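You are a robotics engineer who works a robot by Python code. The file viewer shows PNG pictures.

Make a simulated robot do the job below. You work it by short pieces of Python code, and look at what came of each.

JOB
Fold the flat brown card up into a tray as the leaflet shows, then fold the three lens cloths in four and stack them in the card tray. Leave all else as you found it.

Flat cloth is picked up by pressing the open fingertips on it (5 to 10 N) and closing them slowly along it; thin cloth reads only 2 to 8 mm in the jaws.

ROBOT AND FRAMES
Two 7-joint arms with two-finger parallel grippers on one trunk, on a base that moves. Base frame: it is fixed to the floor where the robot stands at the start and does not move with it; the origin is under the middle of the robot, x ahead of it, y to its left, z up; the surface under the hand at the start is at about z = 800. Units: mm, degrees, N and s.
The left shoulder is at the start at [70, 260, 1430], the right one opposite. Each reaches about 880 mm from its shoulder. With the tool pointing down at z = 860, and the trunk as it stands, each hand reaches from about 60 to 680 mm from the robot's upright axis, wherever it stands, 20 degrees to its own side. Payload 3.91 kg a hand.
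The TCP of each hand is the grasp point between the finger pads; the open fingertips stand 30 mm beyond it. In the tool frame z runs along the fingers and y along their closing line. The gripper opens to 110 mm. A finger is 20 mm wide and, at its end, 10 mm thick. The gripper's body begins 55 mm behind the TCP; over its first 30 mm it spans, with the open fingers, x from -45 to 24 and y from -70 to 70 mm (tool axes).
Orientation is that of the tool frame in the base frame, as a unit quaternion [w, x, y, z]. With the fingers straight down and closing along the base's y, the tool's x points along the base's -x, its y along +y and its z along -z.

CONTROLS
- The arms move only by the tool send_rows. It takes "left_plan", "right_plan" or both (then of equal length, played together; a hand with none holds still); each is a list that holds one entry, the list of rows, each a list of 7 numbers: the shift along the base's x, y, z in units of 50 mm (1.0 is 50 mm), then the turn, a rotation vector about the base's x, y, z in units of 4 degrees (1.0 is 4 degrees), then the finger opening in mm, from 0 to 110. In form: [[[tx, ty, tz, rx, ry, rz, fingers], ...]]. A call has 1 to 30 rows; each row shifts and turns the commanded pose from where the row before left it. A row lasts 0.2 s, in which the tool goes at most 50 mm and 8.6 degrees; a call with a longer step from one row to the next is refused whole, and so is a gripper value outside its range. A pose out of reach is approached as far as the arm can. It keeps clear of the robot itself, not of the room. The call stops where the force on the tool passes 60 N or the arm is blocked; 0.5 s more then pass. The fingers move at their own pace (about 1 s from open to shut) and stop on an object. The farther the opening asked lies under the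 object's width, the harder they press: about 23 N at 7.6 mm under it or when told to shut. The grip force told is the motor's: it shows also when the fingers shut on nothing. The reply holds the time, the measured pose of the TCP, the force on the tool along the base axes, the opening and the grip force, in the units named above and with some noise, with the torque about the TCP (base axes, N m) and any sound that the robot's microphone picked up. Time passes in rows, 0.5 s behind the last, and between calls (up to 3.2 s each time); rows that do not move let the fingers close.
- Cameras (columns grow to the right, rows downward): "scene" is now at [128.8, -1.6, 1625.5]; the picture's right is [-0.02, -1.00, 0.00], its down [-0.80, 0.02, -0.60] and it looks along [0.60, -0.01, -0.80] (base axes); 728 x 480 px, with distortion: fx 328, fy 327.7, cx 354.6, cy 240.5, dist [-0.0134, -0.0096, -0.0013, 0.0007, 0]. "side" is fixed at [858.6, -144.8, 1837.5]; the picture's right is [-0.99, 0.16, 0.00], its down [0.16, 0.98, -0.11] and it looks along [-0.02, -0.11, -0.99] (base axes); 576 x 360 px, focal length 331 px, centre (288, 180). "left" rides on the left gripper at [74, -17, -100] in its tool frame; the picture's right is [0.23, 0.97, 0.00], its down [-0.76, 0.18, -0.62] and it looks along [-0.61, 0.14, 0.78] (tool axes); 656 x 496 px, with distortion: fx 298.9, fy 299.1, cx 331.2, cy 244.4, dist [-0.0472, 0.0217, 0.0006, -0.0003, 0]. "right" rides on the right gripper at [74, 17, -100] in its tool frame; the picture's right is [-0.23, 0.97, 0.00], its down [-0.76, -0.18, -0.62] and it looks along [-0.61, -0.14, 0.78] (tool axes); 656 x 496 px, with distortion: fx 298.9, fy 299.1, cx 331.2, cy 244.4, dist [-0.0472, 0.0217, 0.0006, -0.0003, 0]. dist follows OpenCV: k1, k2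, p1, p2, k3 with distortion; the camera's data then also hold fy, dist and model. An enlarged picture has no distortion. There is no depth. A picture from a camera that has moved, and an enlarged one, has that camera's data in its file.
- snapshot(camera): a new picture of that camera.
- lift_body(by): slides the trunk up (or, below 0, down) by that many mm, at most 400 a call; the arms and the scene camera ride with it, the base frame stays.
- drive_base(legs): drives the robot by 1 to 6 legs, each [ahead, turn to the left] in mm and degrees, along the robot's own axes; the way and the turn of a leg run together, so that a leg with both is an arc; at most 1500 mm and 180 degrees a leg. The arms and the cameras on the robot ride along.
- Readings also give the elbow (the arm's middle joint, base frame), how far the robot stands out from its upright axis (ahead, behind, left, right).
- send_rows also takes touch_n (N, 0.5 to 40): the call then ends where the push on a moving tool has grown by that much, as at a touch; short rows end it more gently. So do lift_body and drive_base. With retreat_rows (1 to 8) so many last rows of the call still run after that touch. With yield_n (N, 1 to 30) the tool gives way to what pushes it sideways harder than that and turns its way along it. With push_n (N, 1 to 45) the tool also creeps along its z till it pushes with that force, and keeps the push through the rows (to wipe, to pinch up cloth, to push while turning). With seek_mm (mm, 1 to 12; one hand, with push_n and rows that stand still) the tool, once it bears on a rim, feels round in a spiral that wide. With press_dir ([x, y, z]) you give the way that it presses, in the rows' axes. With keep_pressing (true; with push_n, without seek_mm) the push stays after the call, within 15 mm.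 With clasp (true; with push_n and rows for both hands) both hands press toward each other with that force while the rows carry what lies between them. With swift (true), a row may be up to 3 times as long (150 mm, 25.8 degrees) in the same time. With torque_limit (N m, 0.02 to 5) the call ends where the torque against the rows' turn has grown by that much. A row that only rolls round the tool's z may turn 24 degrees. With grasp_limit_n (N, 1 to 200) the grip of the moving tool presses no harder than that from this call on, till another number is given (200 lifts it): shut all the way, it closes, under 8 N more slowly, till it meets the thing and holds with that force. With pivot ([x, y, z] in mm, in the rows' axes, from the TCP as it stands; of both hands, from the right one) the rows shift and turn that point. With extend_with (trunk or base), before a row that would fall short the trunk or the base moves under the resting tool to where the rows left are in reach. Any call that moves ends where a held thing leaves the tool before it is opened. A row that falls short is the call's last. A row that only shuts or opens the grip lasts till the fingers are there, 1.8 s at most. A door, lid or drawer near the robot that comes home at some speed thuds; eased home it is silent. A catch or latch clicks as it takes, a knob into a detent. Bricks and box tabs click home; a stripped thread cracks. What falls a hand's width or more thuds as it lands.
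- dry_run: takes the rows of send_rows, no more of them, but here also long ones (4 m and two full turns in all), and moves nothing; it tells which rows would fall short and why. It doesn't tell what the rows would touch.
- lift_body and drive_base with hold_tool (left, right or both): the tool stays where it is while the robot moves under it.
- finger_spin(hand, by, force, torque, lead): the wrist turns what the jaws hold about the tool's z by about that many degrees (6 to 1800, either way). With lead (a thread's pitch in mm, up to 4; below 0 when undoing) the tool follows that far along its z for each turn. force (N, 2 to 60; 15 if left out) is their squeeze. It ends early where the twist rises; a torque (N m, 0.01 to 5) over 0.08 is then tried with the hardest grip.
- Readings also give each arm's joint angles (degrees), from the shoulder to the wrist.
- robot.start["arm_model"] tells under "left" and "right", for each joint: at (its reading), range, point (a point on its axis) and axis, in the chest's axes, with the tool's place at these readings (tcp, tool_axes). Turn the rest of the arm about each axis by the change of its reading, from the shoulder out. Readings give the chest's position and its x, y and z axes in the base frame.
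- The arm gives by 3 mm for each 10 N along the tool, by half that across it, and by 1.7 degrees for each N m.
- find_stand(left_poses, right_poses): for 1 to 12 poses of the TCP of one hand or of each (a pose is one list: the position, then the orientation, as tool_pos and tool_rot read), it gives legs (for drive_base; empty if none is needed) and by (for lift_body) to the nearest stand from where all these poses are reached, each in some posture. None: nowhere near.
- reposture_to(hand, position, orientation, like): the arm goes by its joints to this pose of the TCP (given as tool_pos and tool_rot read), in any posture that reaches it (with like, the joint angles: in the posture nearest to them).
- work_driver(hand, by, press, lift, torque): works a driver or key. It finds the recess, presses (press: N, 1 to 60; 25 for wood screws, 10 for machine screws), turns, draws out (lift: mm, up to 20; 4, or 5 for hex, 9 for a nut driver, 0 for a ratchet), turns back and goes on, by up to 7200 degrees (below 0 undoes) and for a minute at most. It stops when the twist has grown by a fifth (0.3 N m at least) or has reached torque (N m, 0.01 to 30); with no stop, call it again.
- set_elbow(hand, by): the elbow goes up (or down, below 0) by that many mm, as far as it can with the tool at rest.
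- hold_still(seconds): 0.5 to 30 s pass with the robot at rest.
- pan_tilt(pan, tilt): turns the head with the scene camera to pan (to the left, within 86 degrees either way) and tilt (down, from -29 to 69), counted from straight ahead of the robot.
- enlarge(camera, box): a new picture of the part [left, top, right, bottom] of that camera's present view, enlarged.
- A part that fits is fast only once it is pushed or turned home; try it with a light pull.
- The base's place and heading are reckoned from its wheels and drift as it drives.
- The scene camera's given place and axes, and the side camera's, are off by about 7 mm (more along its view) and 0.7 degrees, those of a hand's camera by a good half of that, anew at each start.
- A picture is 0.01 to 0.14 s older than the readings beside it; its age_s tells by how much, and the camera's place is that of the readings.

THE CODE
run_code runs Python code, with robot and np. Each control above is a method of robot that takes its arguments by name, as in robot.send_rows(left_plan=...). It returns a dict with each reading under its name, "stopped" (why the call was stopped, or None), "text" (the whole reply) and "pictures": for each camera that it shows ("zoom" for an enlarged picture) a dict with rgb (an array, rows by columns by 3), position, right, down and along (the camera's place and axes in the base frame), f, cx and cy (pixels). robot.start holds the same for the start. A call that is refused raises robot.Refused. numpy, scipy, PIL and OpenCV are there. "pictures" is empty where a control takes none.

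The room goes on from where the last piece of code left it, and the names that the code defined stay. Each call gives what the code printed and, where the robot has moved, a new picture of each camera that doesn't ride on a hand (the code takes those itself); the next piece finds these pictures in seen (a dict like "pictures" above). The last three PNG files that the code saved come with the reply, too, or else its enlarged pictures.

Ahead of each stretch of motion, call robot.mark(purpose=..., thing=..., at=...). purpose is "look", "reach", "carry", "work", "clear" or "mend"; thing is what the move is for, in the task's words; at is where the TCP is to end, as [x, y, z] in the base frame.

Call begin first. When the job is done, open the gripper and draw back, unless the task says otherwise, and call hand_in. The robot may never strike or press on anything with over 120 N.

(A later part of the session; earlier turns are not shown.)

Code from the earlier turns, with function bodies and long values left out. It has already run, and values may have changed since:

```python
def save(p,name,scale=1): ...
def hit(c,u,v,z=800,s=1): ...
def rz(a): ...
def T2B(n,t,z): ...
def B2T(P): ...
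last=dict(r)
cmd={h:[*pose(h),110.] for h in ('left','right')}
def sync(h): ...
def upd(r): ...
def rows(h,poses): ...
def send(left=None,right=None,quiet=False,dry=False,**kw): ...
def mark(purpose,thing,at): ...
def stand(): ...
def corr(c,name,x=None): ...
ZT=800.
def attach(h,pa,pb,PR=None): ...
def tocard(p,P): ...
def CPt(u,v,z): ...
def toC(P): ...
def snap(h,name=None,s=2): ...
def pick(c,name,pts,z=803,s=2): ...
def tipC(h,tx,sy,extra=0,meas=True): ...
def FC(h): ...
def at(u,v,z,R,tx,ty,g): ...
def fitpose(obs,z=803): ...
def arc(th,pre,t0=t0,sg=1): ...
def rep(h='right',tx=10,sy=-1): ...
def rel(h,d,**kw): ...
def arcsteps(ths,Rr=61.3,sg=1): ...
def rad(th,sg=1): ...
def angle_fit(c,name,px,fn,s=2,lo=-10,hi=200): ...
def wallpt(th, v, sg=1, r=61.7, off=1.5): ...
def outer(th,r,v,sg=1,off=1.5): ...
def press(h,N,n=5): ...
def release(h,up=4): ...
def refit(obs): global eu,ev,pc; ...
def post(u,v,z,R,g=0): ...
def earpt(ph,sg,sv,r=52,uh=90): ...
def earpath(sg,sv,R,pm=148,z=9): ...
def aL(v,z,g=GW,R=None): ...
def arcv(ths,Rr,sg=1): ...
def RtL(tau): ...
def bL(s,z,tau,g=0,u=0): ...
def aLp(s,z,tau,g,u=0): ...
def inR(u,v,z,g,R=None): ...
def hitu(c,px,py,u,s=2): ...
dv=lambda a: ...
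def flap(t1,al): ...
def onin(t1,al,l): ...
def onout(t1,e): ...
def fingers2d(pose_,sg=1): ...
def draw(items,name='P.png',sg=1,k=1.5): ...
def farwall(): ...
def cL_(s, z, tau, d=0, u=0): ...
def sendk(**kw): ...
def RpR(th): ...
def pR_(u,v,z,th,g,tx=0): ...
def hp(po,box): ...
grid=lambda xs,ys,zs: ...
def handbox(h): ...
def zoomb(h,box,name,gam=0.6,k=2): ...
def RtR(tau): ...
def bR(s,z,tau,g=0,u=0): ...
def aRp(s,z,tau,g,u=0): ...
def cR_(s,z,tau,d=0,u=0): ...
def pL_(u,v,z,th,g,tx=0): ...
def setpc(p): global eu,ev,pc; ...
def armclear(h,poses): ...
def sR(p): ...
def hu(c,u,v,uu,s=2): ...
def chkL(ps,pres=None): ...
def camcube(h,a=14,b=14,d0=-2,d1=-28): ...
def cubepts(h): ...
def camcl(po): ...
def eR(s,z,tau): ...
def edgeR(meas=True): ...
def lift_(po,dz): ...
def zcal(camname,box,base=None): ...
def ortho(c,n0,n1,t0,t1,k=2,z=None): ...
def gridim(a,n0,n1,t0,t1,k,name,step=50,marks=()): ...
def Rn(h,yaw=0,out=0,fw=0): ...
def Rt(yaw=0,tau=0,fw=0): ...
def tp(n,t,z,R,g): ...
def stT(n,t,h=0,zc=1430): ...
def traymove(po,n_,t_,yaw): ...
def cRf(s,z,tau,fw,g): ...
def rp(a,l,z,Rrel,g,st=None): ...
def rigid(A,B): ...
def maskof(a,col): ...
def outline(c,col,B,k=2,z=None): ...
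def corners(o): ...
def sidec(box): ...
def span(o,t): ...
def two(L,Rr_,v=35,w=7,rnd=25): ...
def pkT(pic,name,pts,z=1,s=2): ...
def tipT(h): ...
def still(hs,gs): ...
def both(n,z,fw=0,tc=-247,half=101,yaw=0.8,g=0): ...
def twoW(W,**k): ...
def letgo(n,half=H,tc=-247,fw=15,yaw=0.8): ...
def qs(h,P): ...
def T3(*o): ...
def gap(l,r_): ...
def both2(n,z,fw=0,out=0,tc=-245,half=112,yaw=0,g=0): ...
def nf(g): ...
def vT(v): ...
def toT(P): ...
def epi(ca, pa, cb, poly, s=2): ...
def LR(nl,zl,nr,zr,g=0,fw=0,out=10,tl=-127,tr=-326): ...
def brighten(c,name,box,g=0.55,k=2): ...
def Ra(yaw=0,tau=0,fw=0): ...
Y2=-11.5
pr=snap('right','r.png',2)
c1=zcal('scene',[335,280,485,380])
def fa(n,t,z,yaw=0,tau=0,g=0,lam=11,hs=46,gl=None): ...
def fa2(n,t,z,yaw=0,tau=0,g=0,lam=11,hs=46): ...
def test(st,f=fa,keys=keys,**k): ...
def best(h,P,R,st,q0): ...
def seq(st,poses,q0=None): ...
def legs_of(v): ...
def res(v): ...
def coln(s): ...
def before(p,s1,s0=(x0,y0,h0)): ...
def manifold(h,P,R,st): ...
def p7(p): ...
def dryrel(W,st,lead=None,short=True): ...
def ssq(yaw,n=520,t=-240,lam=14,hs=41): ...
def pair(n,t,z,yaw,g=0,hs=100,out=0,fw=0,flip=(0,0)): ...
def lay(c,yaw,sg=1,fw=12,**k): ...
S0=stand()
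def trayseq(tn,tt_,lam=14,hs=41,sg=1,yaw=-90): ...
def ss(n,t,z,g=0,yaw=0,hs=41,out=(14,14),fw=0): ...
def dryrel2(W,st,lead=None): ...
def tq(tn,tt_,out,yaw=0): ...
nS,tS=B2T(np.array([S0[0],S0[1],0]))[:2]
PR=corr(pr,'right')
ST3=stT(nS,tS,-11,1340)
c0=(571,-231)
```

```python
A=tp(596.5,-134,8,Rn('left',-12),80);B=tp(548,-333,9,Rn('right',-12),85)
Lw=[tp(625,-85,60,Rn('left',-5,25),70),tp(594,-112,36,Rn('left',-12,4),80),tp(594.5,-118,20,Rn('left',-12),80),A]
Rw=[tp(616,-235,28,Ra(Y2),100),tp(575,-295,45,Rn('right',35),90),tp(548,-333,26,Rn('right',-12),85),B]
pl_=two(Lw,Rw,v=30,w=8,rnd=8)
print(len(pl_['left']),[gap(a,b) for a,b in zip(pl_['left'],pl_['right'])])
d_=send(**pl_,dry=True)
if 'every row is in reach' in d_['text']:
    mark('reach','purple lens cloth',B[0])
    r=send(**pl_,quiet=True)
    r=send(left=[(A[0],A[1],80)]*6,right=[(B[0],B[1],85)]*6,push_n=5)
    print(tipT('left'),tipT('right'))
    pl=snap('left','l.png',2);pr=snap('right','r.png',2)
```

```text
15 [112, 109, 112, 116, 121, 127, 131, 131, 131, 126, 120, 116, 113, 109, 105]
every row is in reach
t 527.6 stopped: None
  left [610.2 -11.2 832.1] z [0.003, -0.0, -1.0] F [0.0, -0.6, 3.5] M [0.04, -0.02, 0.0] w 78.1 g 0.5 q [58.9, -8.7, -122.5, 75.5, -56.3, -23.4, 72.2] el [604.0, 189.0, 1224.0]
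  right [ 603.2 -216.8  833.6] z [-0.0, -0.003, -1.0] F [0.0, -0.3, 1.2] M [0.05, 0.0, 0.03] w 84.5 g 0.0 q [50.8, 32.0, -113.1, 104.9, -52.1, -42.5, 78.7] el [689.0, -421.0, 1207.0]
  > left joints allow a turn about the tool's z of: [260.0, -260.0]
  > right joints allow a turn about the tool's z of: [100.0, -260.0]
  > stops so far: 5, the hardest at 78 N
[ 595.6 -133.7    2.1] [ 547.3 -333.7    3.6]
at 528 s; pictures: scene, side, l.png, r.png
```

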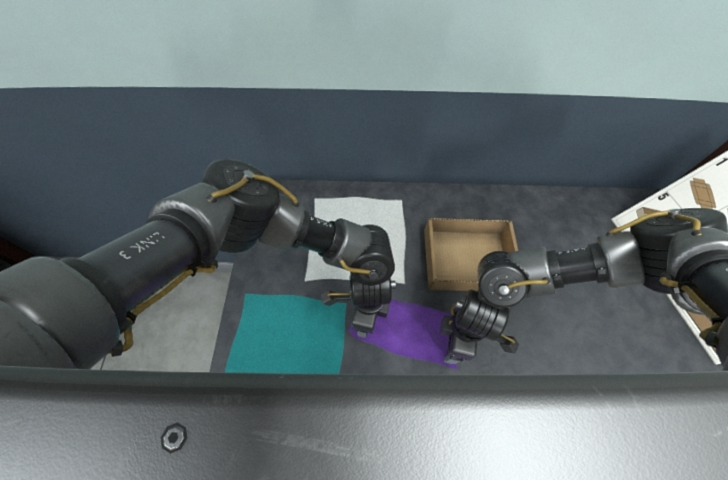

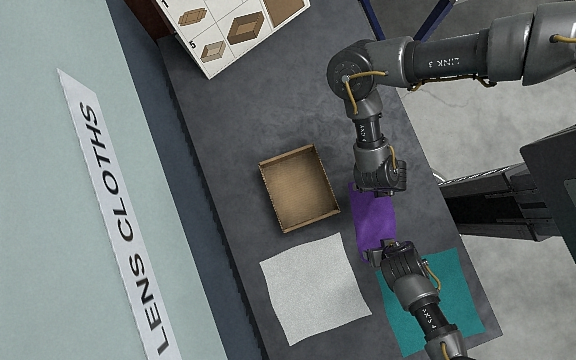

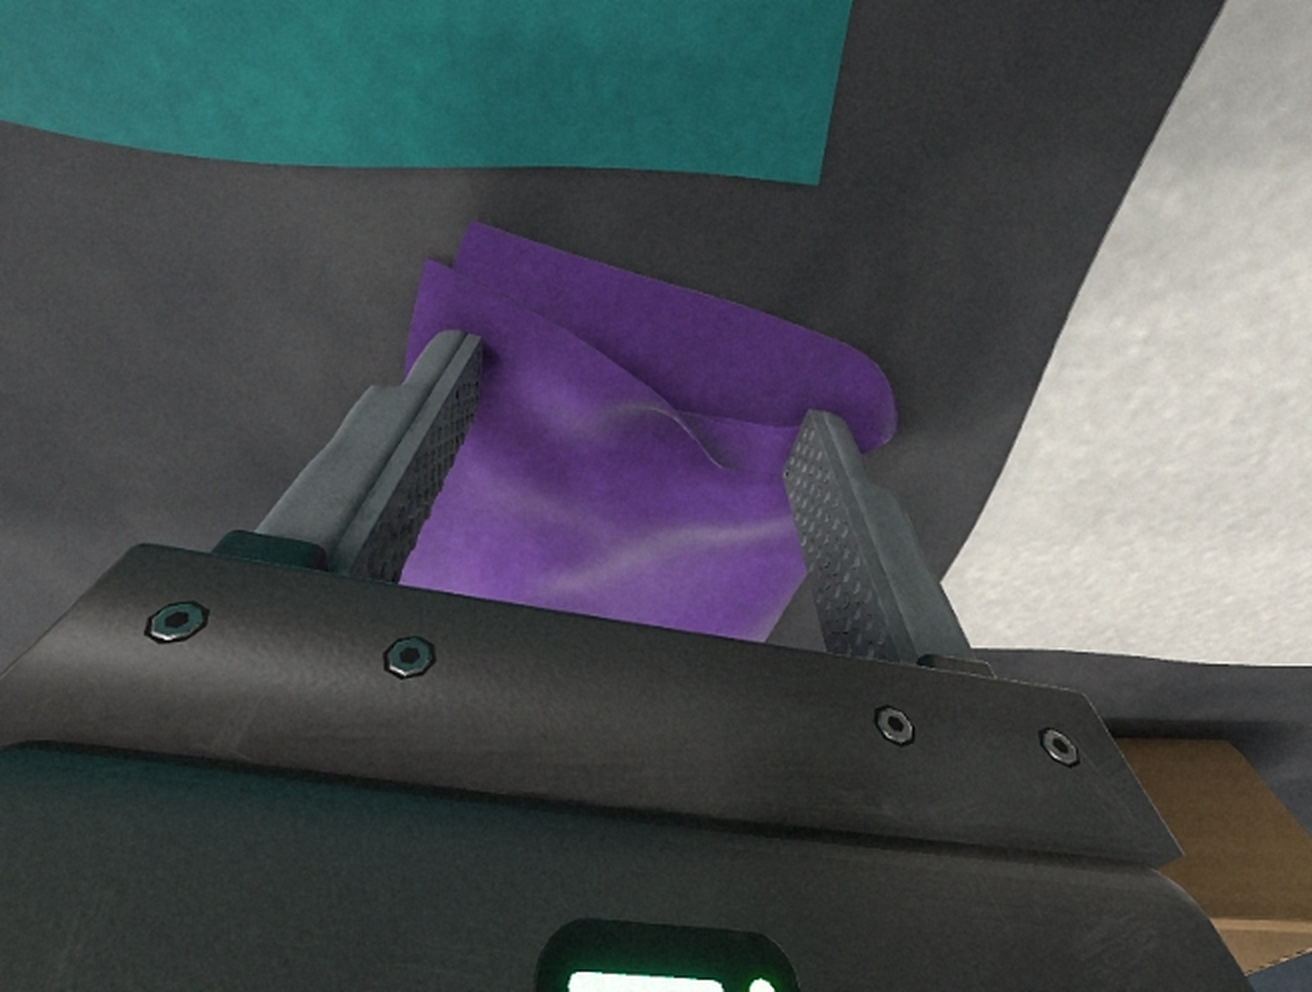

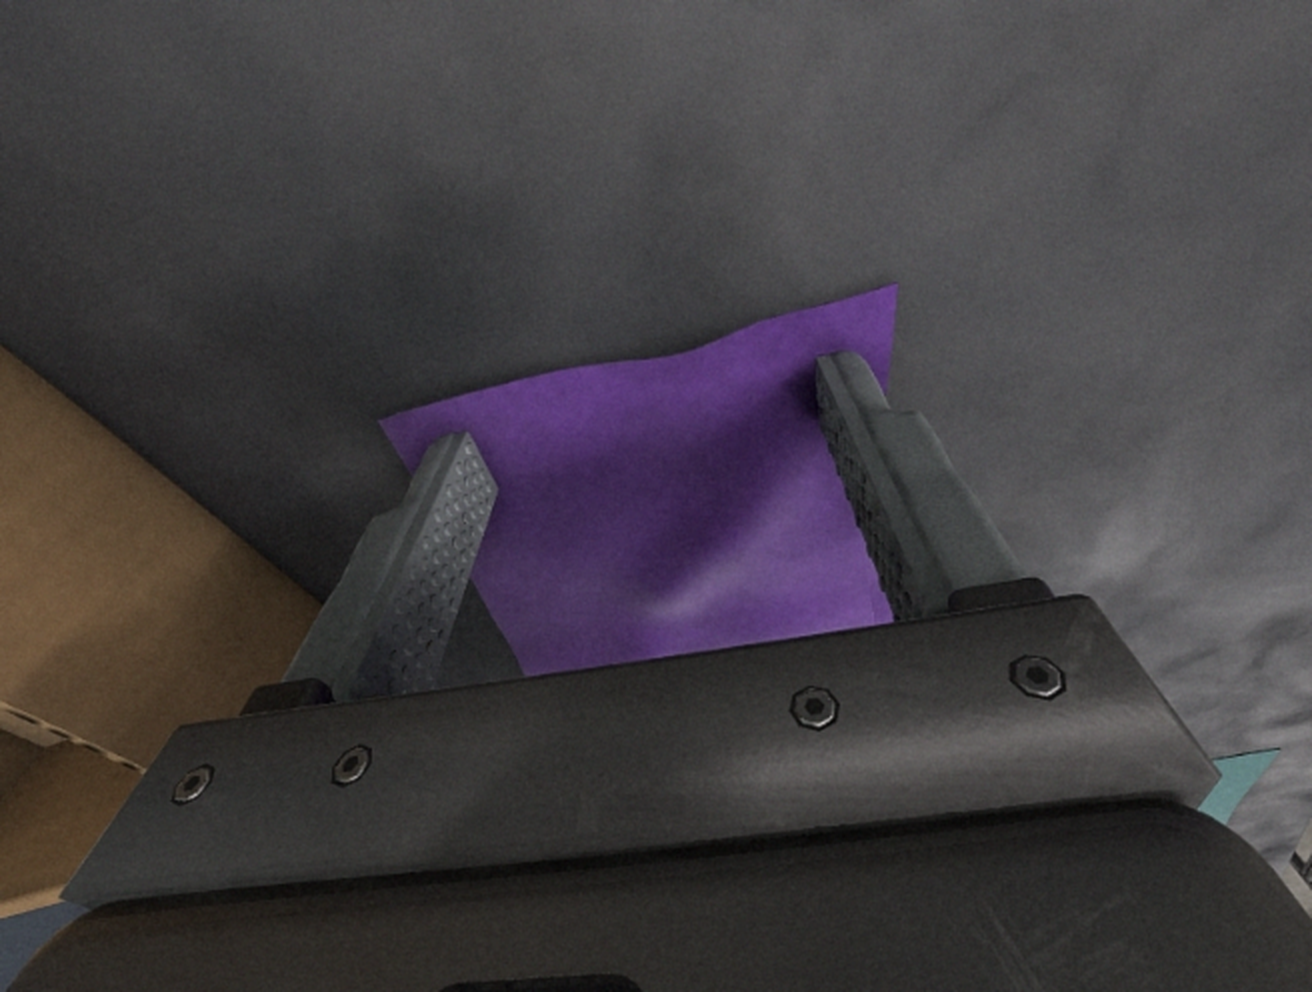

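```python
def turned(p,c0,c1_,ang):
    Rz=rz(ang);a=T2B(*c0,0);b=T2B(*c1_,0);return (Rz@(p[0]-a)+b,Rz@p[1],p[2])
cL=(cmd['left'][0].copy(),A[1],80);cR=(cmd['right'][0].copy(),B[1],85)
cmd['left'][2]=80;cmd['right'][2]=85
N=14;vel=np.ones(N);vel[[0,-1]]=.4;vel[[1,-2]]=.8;fs=np.r_[0,0,0,np.cumsum(vel)/vel.sum()]
c0=np.array([571,-231.]);cE=np.array([515,-236.])
Lp=[turned(cL,c0,c0+(cE-c0)*f,57*f) for f in fs];Rp=[turned(cR,c0,c0+(cE-c0)*f,57*f) for f in fs]
d_=send(left=Lp,right=Rp,dry=True)
if 'every row is in reach' in d_['text']:
    mark('work','purple lens cloth',Rp[-1][0])
    r=send(left=Lp,right=Rp,push_n=5)
    print(tipT('left'),tipT('right'))
    pl=snap('left','l.png',2);pr=snap('right','r.png',2)
    c3=sidec([340,160,480,300]);save(c3,'c3.png',2)
```

```text
every row is in reach
t 531.6 stopped: None
  left [470.2 -68.8 832. ] z [0.002, 0.001, -1.0] F [0.8, 0.0, 5.0] M [0.09, -0.01, -0.03] w 80.2 g 0.0 q [39.4, -9.4, -110.3, 84.2, -74.5, -48.6, 139.5] el [525.0, 163.0, 1138.0]
  right [ 639.1 -187.1  832.3] z [0.003, -0.003, -1.0] F [-0.6, -1.7, 7.4] M [0.06, -0.05, -0.01] w 84.5 g 0.1 q [58.4, 25.2, -121.0, 99.1, -48.5, -34.8, 25.4] el [720.0, -373.0, 1231.0]
  > left joints allow a turn about the tool's z of: [100.0, -50.0]
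  > right joints allow a turn about the tool's z of: [180.0, -210.0]
  > stops so far: 5, the hardest at 78 N
[ 446.8 -161.9    2. ] [ 588.5 -311.9    2.3]
at 532 s; pictures: scene, side, l.png, r.png, c3.png
```

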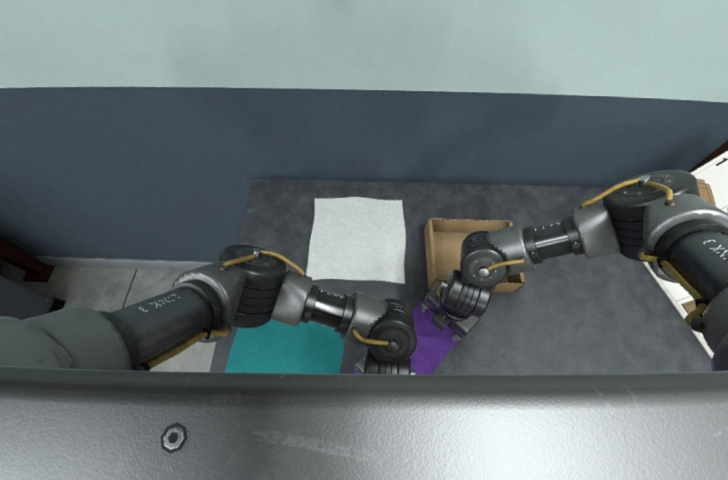

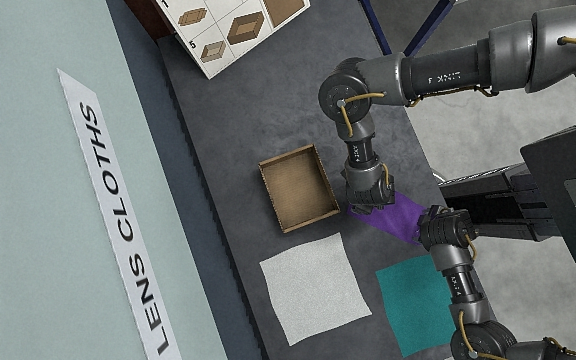

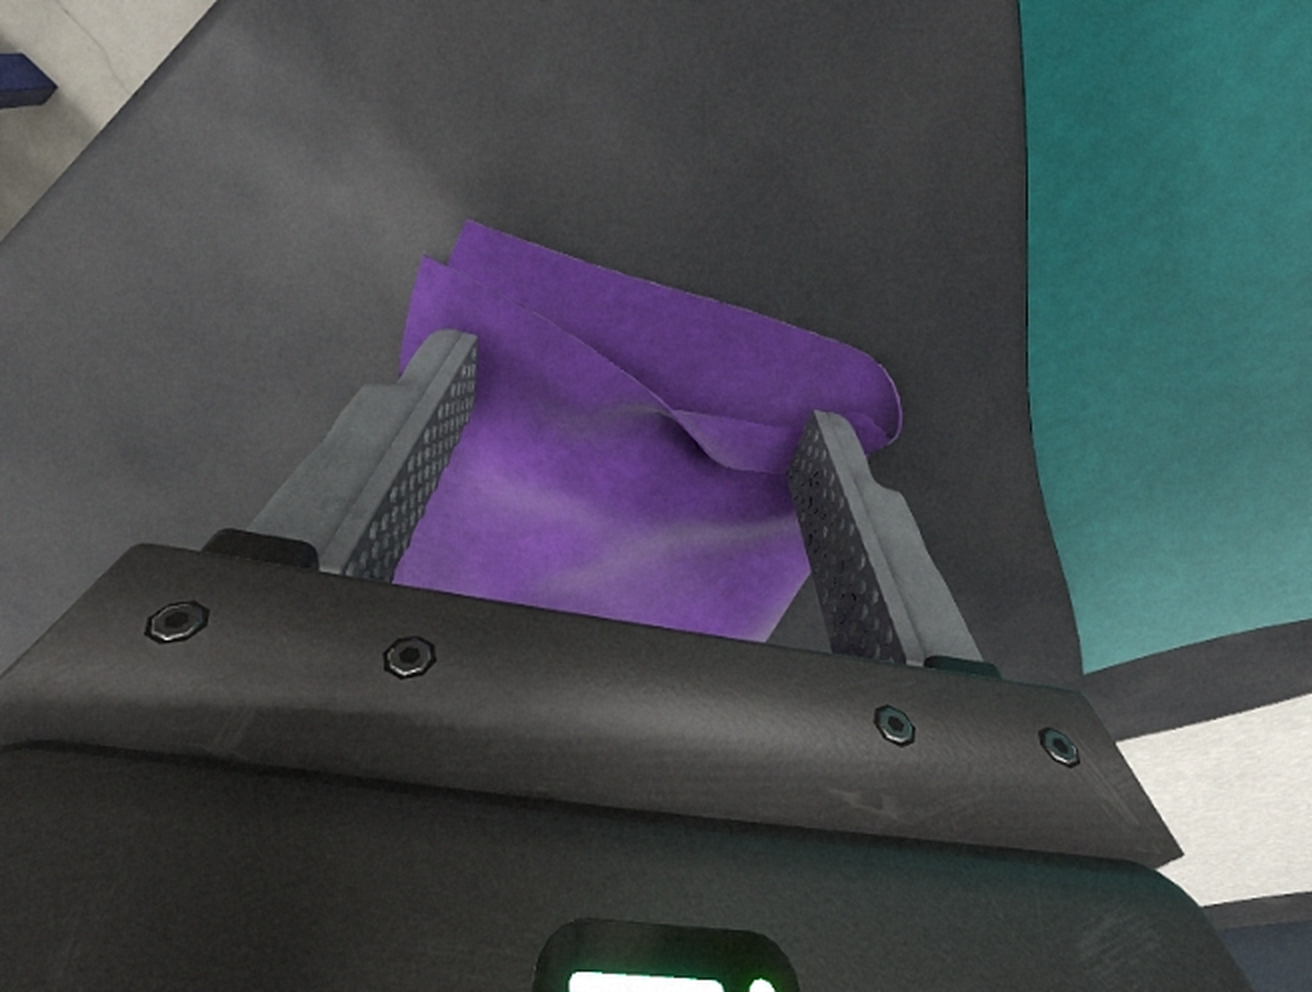

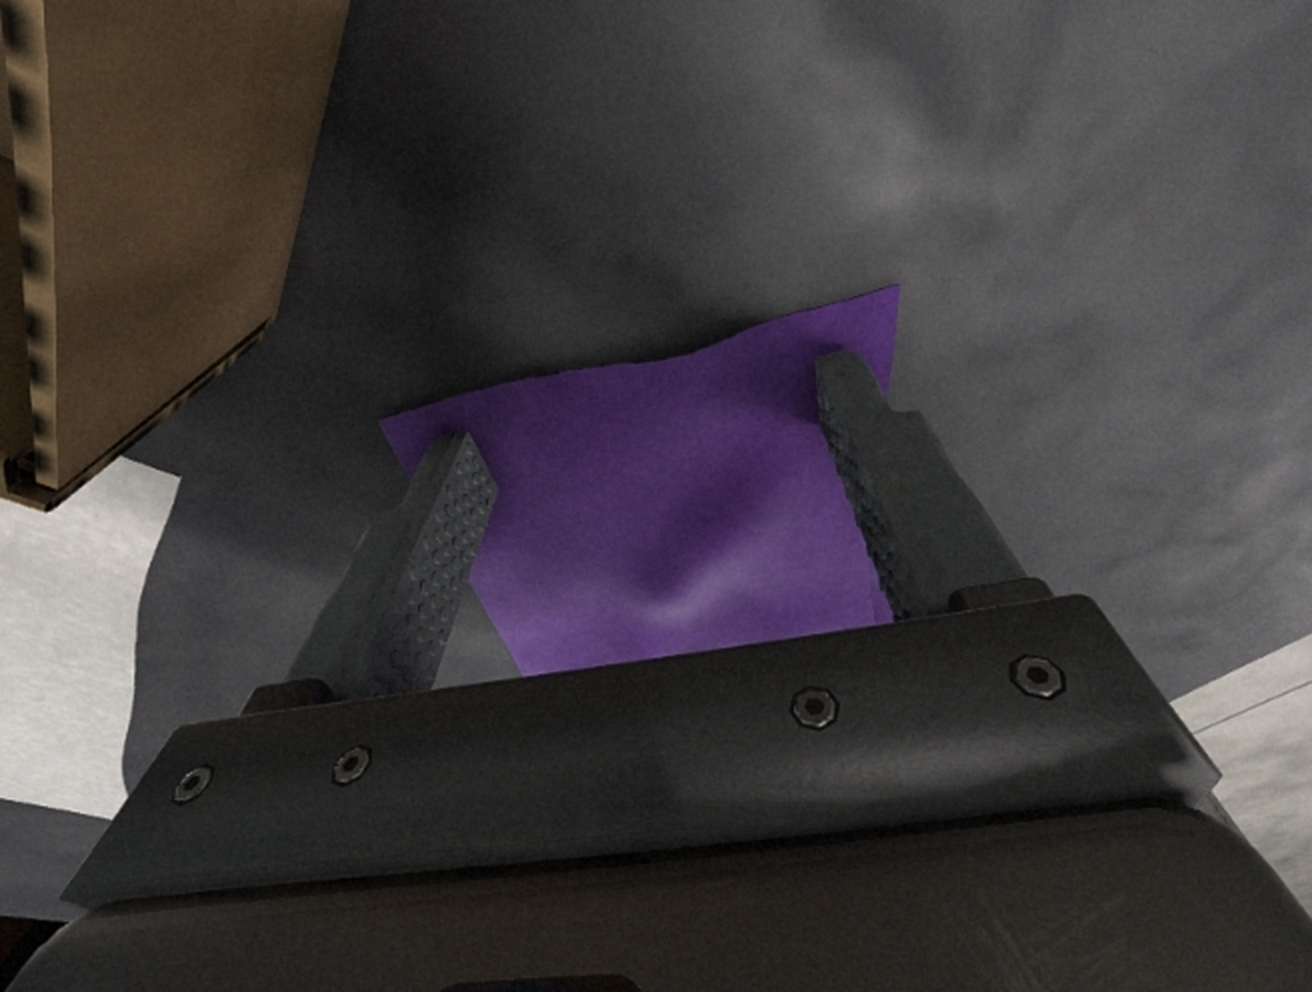

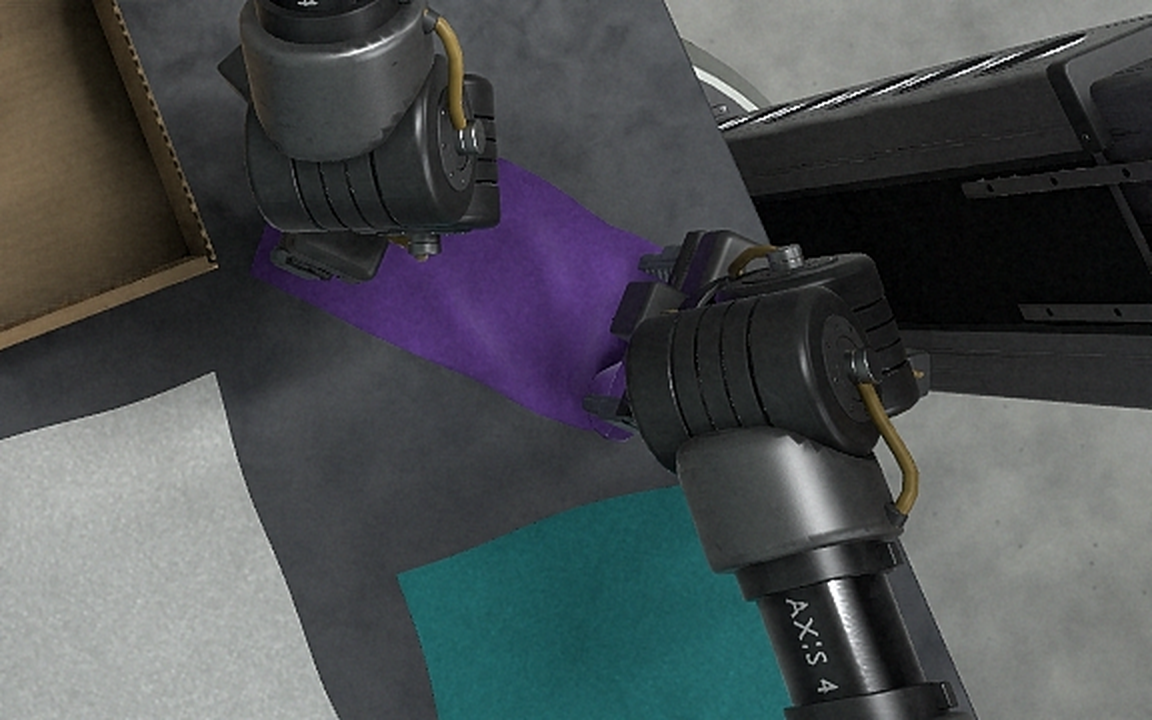

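```python
ST3=stT(nS,tS,-12.5,1335)
HV=ss(515,-236,62,69,-45,50,(20,8))
HB=[(before(p,ST3,S0[:3])[0]+[0,0,95],before(p,ST3,S0[:3])[1],69) for p in HV]
print([toT(p[0]+p[1]@[0,0,30]).round() for p in HB])
up=lambda h,dz,g:(cmd[h][0]+[0,0,dz],cmd[h][1],g)
Lw=[up('left',25,80),tp(520,-95,85,Rn('left',10,12),72),HB[0]]
Rw=[up('right',25,85),tp(570,-275,85,Rn('right',10,6),75),HB[1]]
pl_=two(Lw,Rw,v=32,w=7.5,rnd=15)
print(len(pl_['left']),[gap(a,b) for a,b in zip(pl_['left'],pl_['right'])])
d_=send(**pl_,dry=True)
if 'every row is in reach' in d_['text']:
    mark('reach','purple lens cloth',HV[1][0])
    r=send(**pl_)
    r=upd(robot.drive_base(legs=[[0,-14]]));print(r['stopped'],r['robot x, y, heading'])
    r=upd(robot.lift_body(by=-95));print(r['stopped'],r['chest position'])
    for h in ('left','right'): sync(h)
    print(tipT('left'),tipT('right'))
    pl=snap('left','l.png',2);pr=snap('right','r.png',2)
```

```text
[array([ 561., -127.,  157.]), array([ 509., -213.,  157.])]
13 [106, 105, 104, 105, 108, 113, 108, 91, 75, 63, 55, 50, 50]
every row is in reach
t 534.9 stopped: None
  left [578.5  -2.7 984.1] z [-0.116, -0.321, -0.94] F [-0.3, -0.5, -0.2] M [0.07, -0.04, 0.0] w 68.2 g 0.0 q [72.3, 8.3, -111.9, 110.8, -53.7, -16.7, 62.6] el [627.0, 307.0, 1304.0]
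  right [ 541.4 -111.2  985.6] z [0.053, 0.136, -0.989] F [0.0, -0.4, 1.0] M [0.05, 0.01, 0.02] w 70.7 g 0.1 q [73.3, 3.3, -125.8, 134.2, -71.6, -45.4, 161.5] el [751.0, -222.0, 1303.0]
  > left joints allow a turn about the tool's z of: [240.0, -110.0]
  > right joints allow a turn about the tool's z of: [10.0, -330.0]
  > stops so far: 5, the hardest at 78 N
stopped in leg 1: the robot was blocked (the scanner: something stands in the base's way); the commanded pose is now the measured one [277.2, -72.2, 1.0]
None [275.6, -69.1, 1334.9]
[ 553.3 -190.5   61. ] [ 485.5 -264.4   61.4]
at 541 s; pictures: scene, side, l.png, r.png
```

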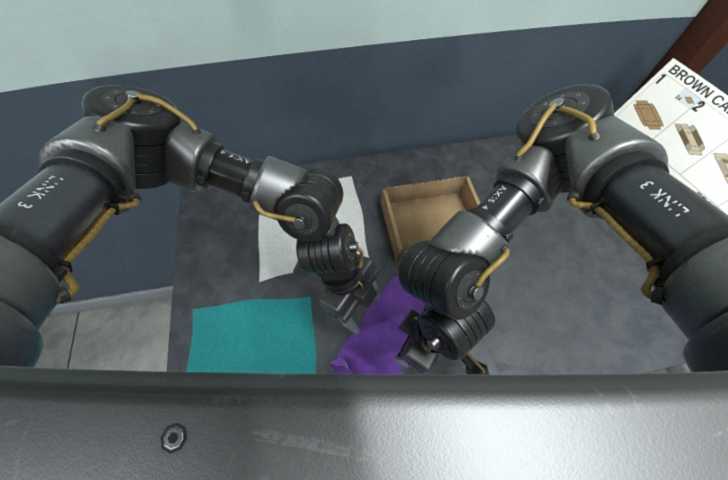

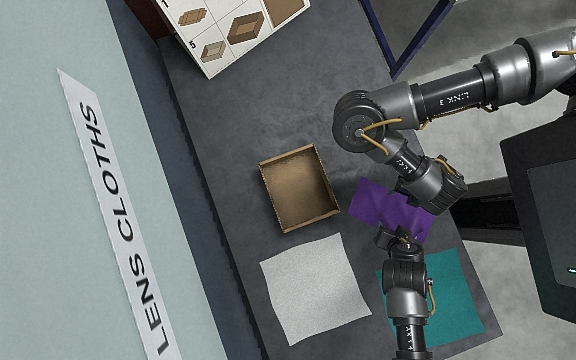

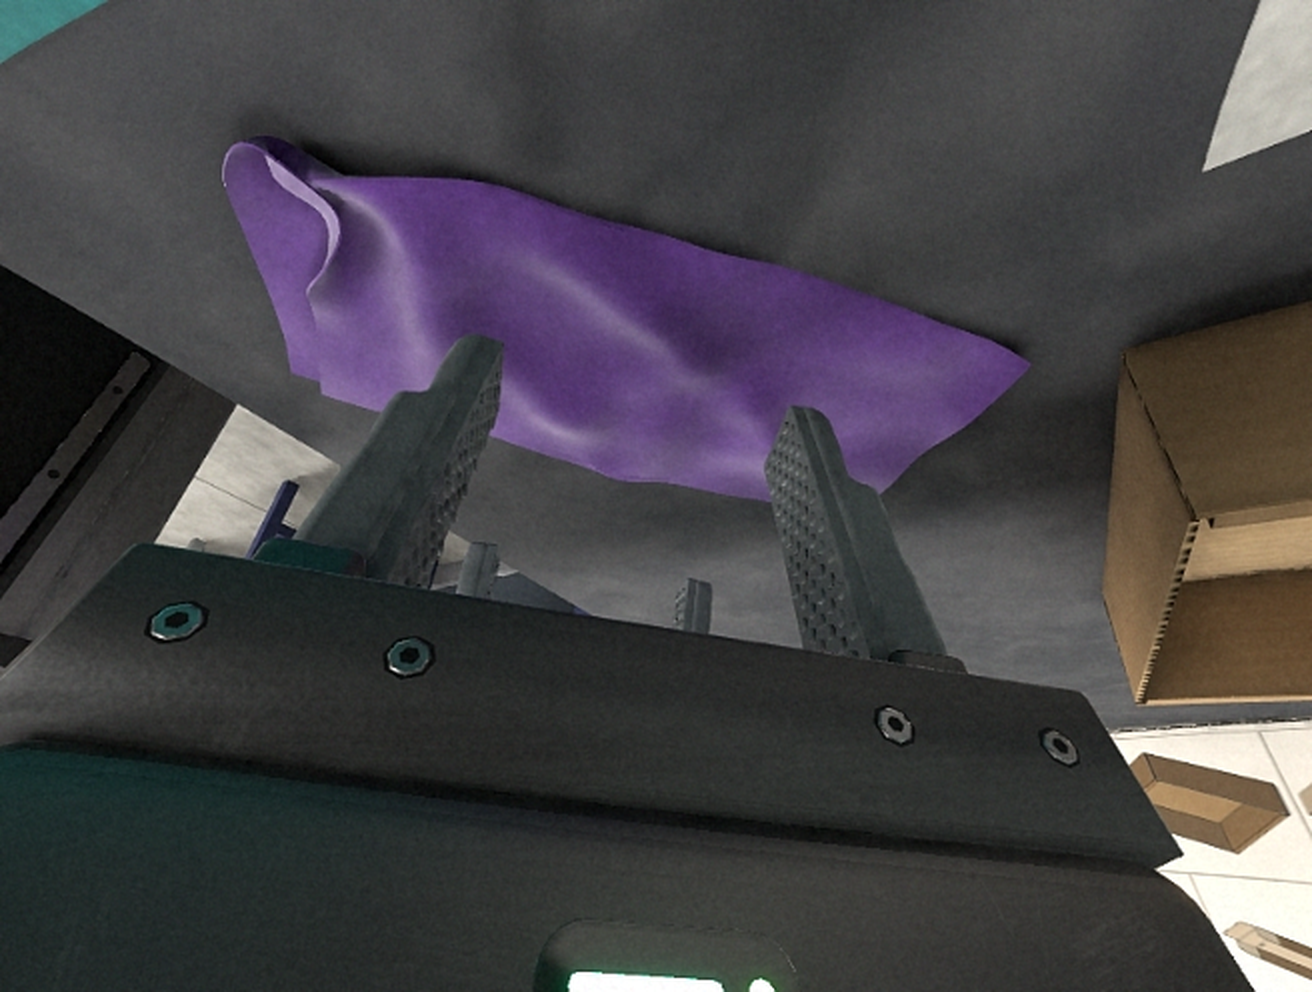

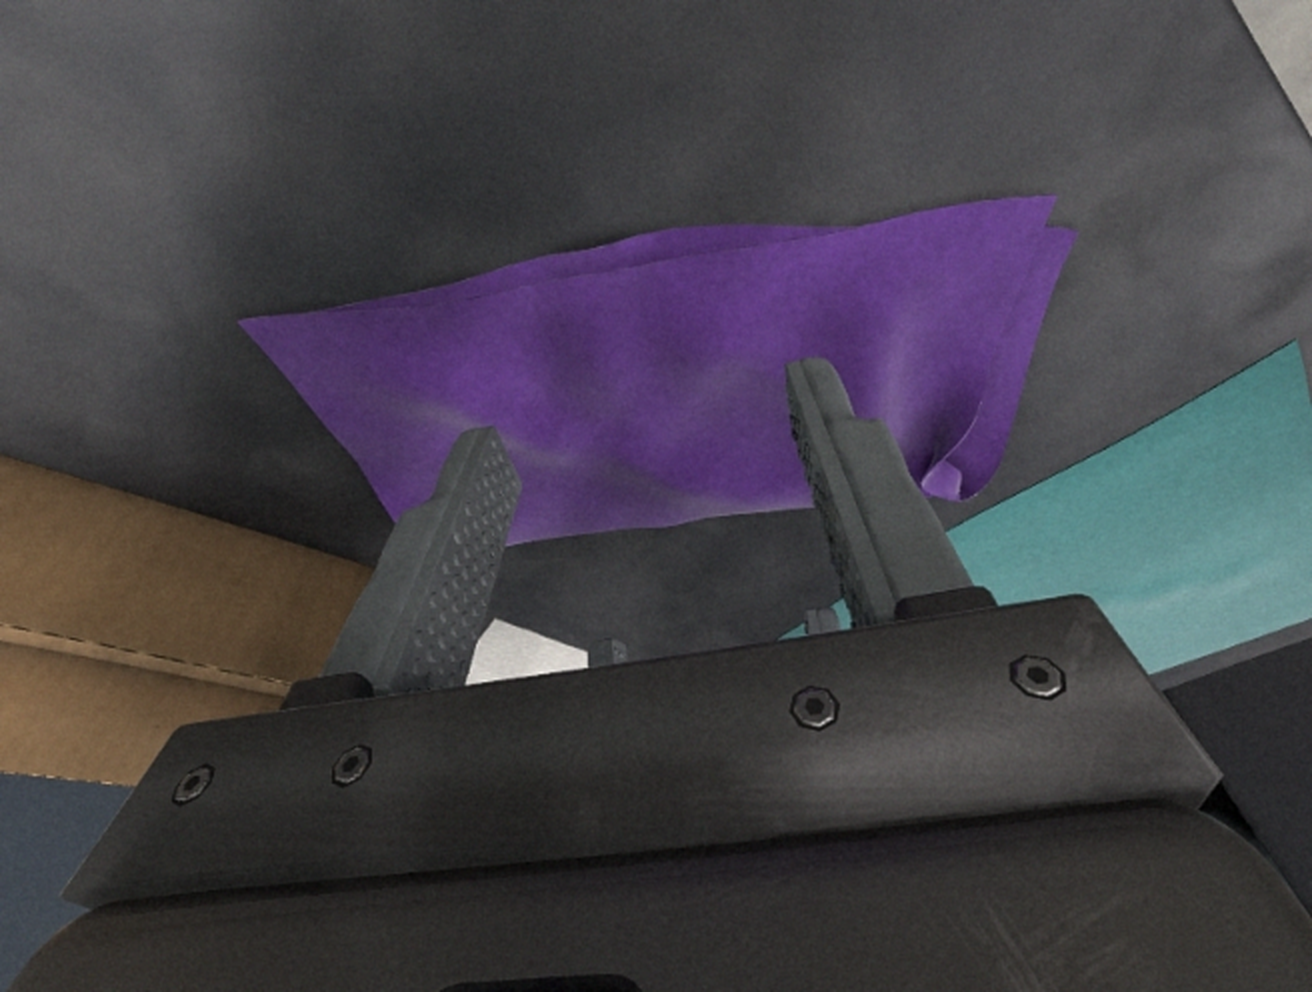

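```python
PL=corr(pl,'left');PR=corr(pr,'right')
print('loose corners R,Ltop,Lbot',pkT(pr,'right',[(238,321),(1056,196),(1077,231)],2))
print('tri Ltop',T3((PR,1056,196,2),(PL,322,393,2)),'Lbot',T3((PR,1077,231,2),(PL,292,373,2)))
top=np.array(pkT(pr,'right',[(340,311),(500,293),(650,267),(780,240),(900,216)],3));bot=np.array(pkT(pr,'right',[(430,285),(540,260),(680,227),(780,228)],1.5))
cre=np.array(pkT(pl,'left',[(1030,365),(900,305),(790,268),(700,250),(600,218),(500,184),(400,177)],3))
cre2=np.array(pkT(pr,'right',[(510,544),(660,527),(740,513),(810,507)],3))
c_=np.array([515,-236.]);a_=np.array([-np.sin(np.radians(45)),np.cos(np.radians(45))]);x_=np.array([np.cos(np.radians(45)),np.sin(np.radians(45))])
loc=lambda P:np.c_[(np.array(P)-c_)@a_,(np.array(P)-c_)@x_].round(1).tolist()
print('corners (along,across)',loc(pkT(pr,'right',[(238,321),(1056,196),(1077,231)],2)))
print('top',loc(top));print('bot',loc(bot));print('crease',loc(cre));print('crease2',loc(cre2))
print('white corner',pkT(pl,'left',[(1204,171)]),pkT(pr,'right',[(495,618)]),'teal',pkT(pr,'right',[(1297,339)]),'tray corner',pkT(pl,'left',[(1124,353)],0))
c1=zcal('scene',[365,160,505,270]);save(c1,'c1.png',2)
a=ortho(c1,640,880,-530,-270,3,ZT+64);gridim(a,640,880,-530,-270,3,'o.png',20)
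print(last['robot x, y, heading'],last['chest position'],last['chest axes'])
```

```text
loose corners R,Ltop,Lbot [[559.4, -369.8], [390.9, -184.1], [392.9, -169.1]]
tri Ltop ([391.0, -183.6, 1.2], [0.1, 0.1]) Lbot ([392.9, -169.5, 2.5], [0.0, 0.0])
corners (along,across) [[-126.0, -63.2], [124.5, -51.1], [133.6, -39.0]]
top [[-91.6, -59.8], [-40.4, -54.7], [6.4, -53.4], [45.4, -53.9], [79.9, -54.3]]
bot [[-60.9, -61.2], [-25.3, -61.7], [17.3, -62.9], [45.8, -56.7]]
crease [[-125.6, 57.8], [-70.0, 65.8], [-32.0, 67.2], [-4.7, 64.8], [25.3, 66.0], [53.5, 68.0], [80.5, 61.9]]
crease2 [[-83.2, 63.3], [-14.0, 66.9], [22.0, 65.4], [52.4, 68.4]]
white corner [[686.0, -230.2]] [[685.4, -230.1]] teal [[369.0, -63.7]] tray corner [[673.0, -294.1]]
[277.2, -72.2, 1.0] [275.6, -69.1, 1334.9] [[0.9998, 0.0204, 0.0002], [-0.0204, 0.9998, -0.0002], [-0.0002, 0.0001, 1.0]]
at 541 s; pictures: c1.png, o.png
```

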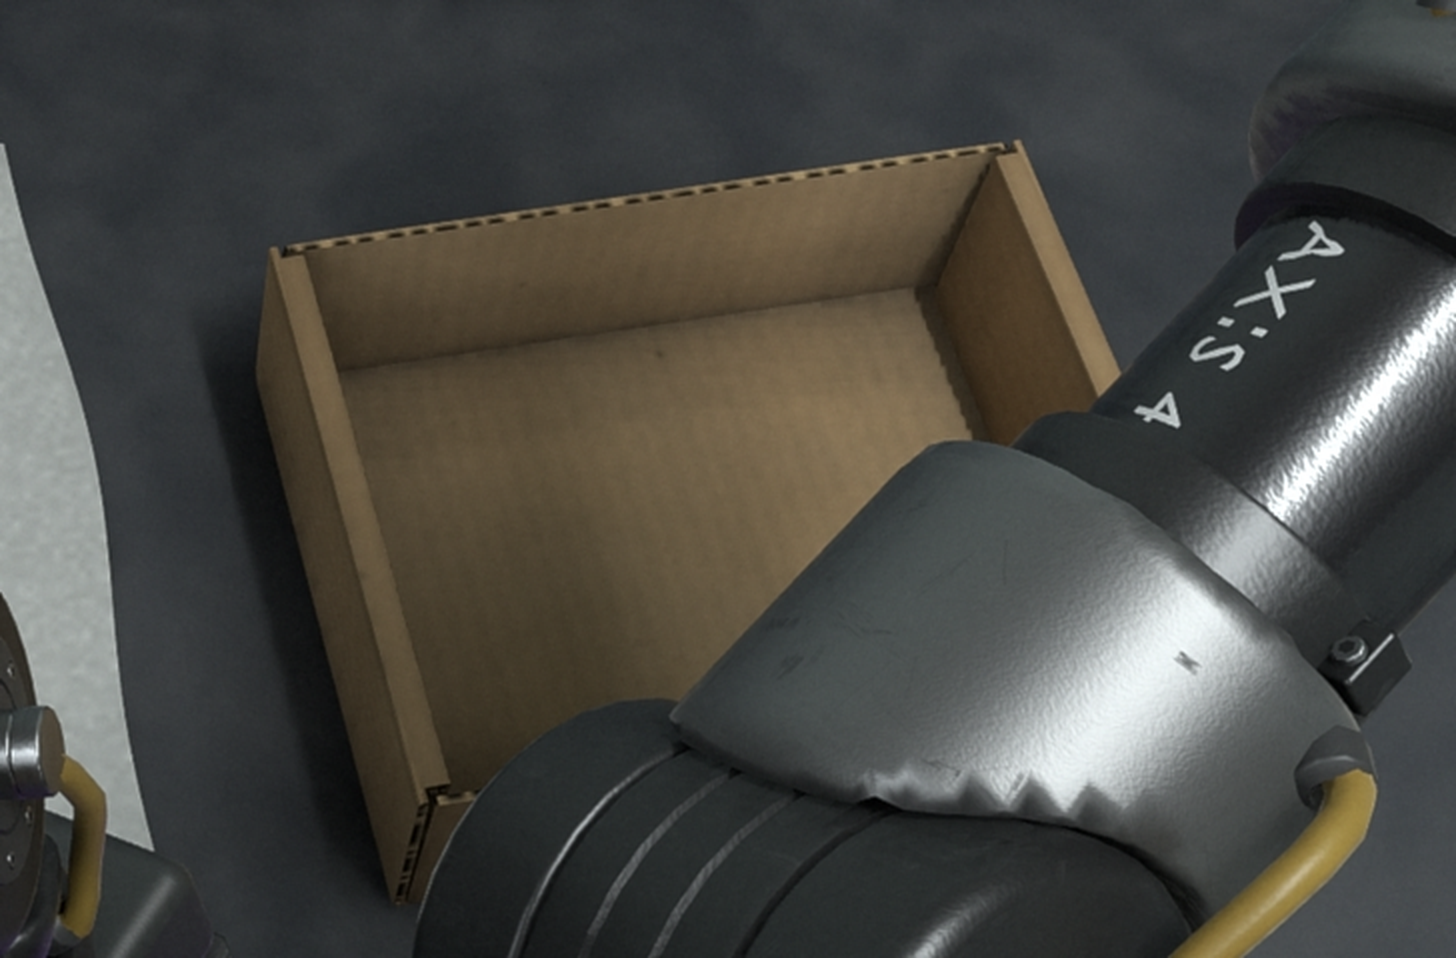

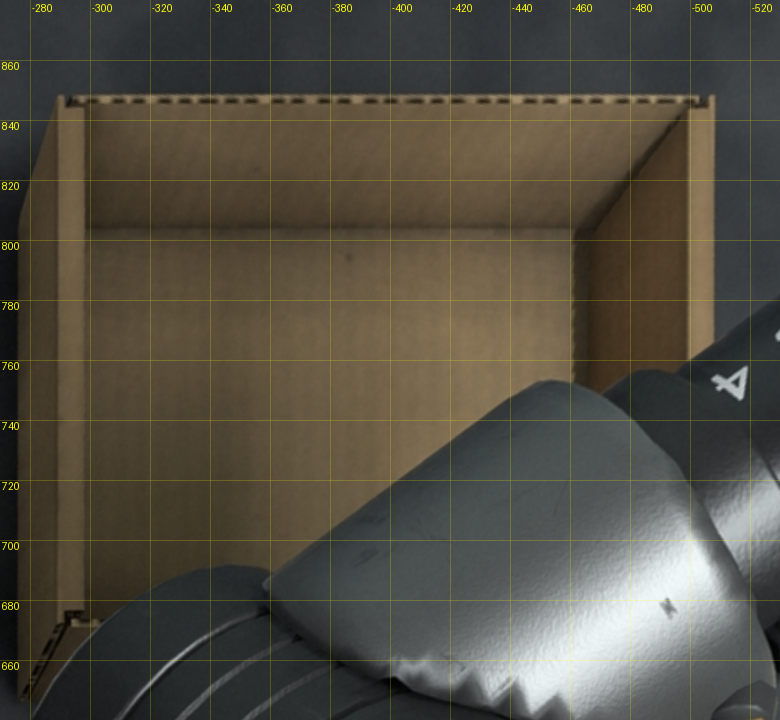

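```python
def P2(al,ac): return c_+a_*al+x_*ac
YP=-45;OUT2=(20,8)
def pin2(zl,zr,g,dl=0,dr=0): return tp(*P2(3,47.5+dl),zl,Rn('left',YP,OUT2[0]),g),tp(*P2(1.5,-34.5+dr),zr,Rn('right',YP,OUT2[1]),g)
H0=pin2(11,8,70)
print('gap',gap(*pin2(5.4,3.4,70)))
pl_=twoW([pin2(30,28,70,3,-3),H0],v=18,w=5,rnd=8)
d_=send(**pl_,dry=True)
cN=P2(2,6.5)
W=[H0,ss(*cN,5,0,-45,41,OUT2),ss(cN[0]+15,cN[1]-5,115,0,-35,41,OUT2),ss(600,-280,182,0,-12,41,OUT2)]+tq(759,-385,OUT2)
print(dryrel2(W,stand()[:3]+(1430,),lead=[]))
```

```text
gap 32
every row is in reach
every row is in reach
at 541 s; pictures: scene, side
```

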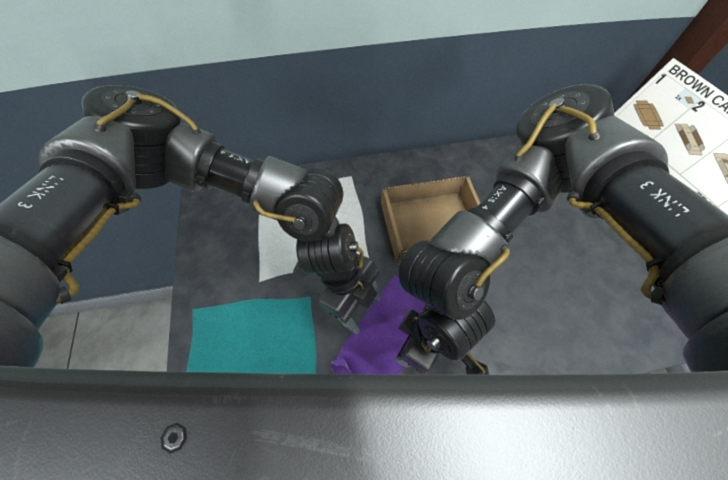

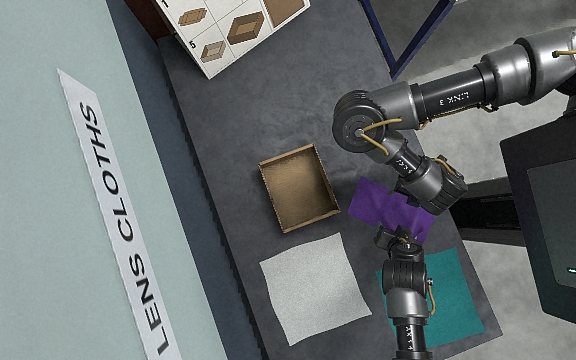

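```python
mark('reach','purple lens cloth',H0[1][0])
r=send(**pl_,quiet=True);print(tipT('left'),tipT('right'),loc([tipT('left')[:2],tipT('right')[:2]]))
mark('work','purple lens cloth',H0[1][0])
r=send(**still(('left','right'),[70]*7),push_n=7)
print(tipT('left'),tipT('right'),loc([tipT('left')[:2],tipT('right')[:2]]))
if min(r['left_wrist_force'][2],r['right_wrist_force'][2])>4.5:
    r=send(**still(('left','right'),[65,60,55,50,45,40,35,30,30]),push_n=7)
cl=zcal('left',[150,100,520,330]);brighten(cl,'cl.png',[0,0,1400,1100],.7)
cr=zcal('right',[130,90,520,330]);brighten(cr,'cr.png',[0,0,1400,1100],.7)
```

```text
[ 546.7 -200.1   10.8] [ 489.9 -259.5    7.4] [[3.0, 47.8], [1.1, -34.4]]
t 544.0 stopped: None
  left [579.8 -80.1 832.9] z [-0.186, -0.285, -0.94] F [-0.2, 0.3, 6.5] M [0.1, -0.05, 0.0] w 68.2 g 0.1 q [65.8, 5.8, -114.5, 101.0, -49.8, -17.6, 53.3] el [681.0, 209.0, 1168.0]
  right [ 530.  -158.8  833.2] z [0.076, 0.116, -0.99] F [-0.2, -0.8, 6.4] M [0.02, -0.05, 0.02] w 67.8 g 0.7 q [65.0, 8.1, -125.1, 122.5, -64.1, -47.9, 145.1] el [687.0, -349.0, 1159.0]
  > left joints allow a turn about the tool's z of: [240.0, -130.0]
  > right joints allow a turn about the tool's z of: [30.0, -320.0]
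  > stops so far: 6, the hardest at 78 N
[ 544.7 -202.3    4.7] [ 490.2 -259.2    3.5] [[2.8, 44.8], [1.1, -33.9]]
t 547.9 stopped: None
  left [579.5 -80.8 832.9] z [-0.19, -0.286, -0.939] F [-0.5, 0.2, 8.3] M [0.08, 0.0, -0.01] w 29.3 g 1.2 q [65.7, 5.8, -114.4, 100.8, -49.8, -17.4, 52.9] el [681.0, 209.0, 1167.0]
  right [ 530.1 -158.6  833.2] z [0.076, 0.116, -0.99] F [-0.4, 0.7, 5.6] M [0.02, -0.03, 0.01] w 29.4 g 0.1 q [65.0, 8.1, -125.0, 122.5, -64.3, -47.9, 145.1] el [687.0, -349.0, 1159.0]
  > left joints allow a turn about the tool's z of: [240.0, -130.0]
  > right joints allow a turn about the tool's z of: [30.0, -320.0]
  > stops so far: 6, the hardest at 78 N
at 548 s; pictures: scene, side, cl.png, cr.png
```

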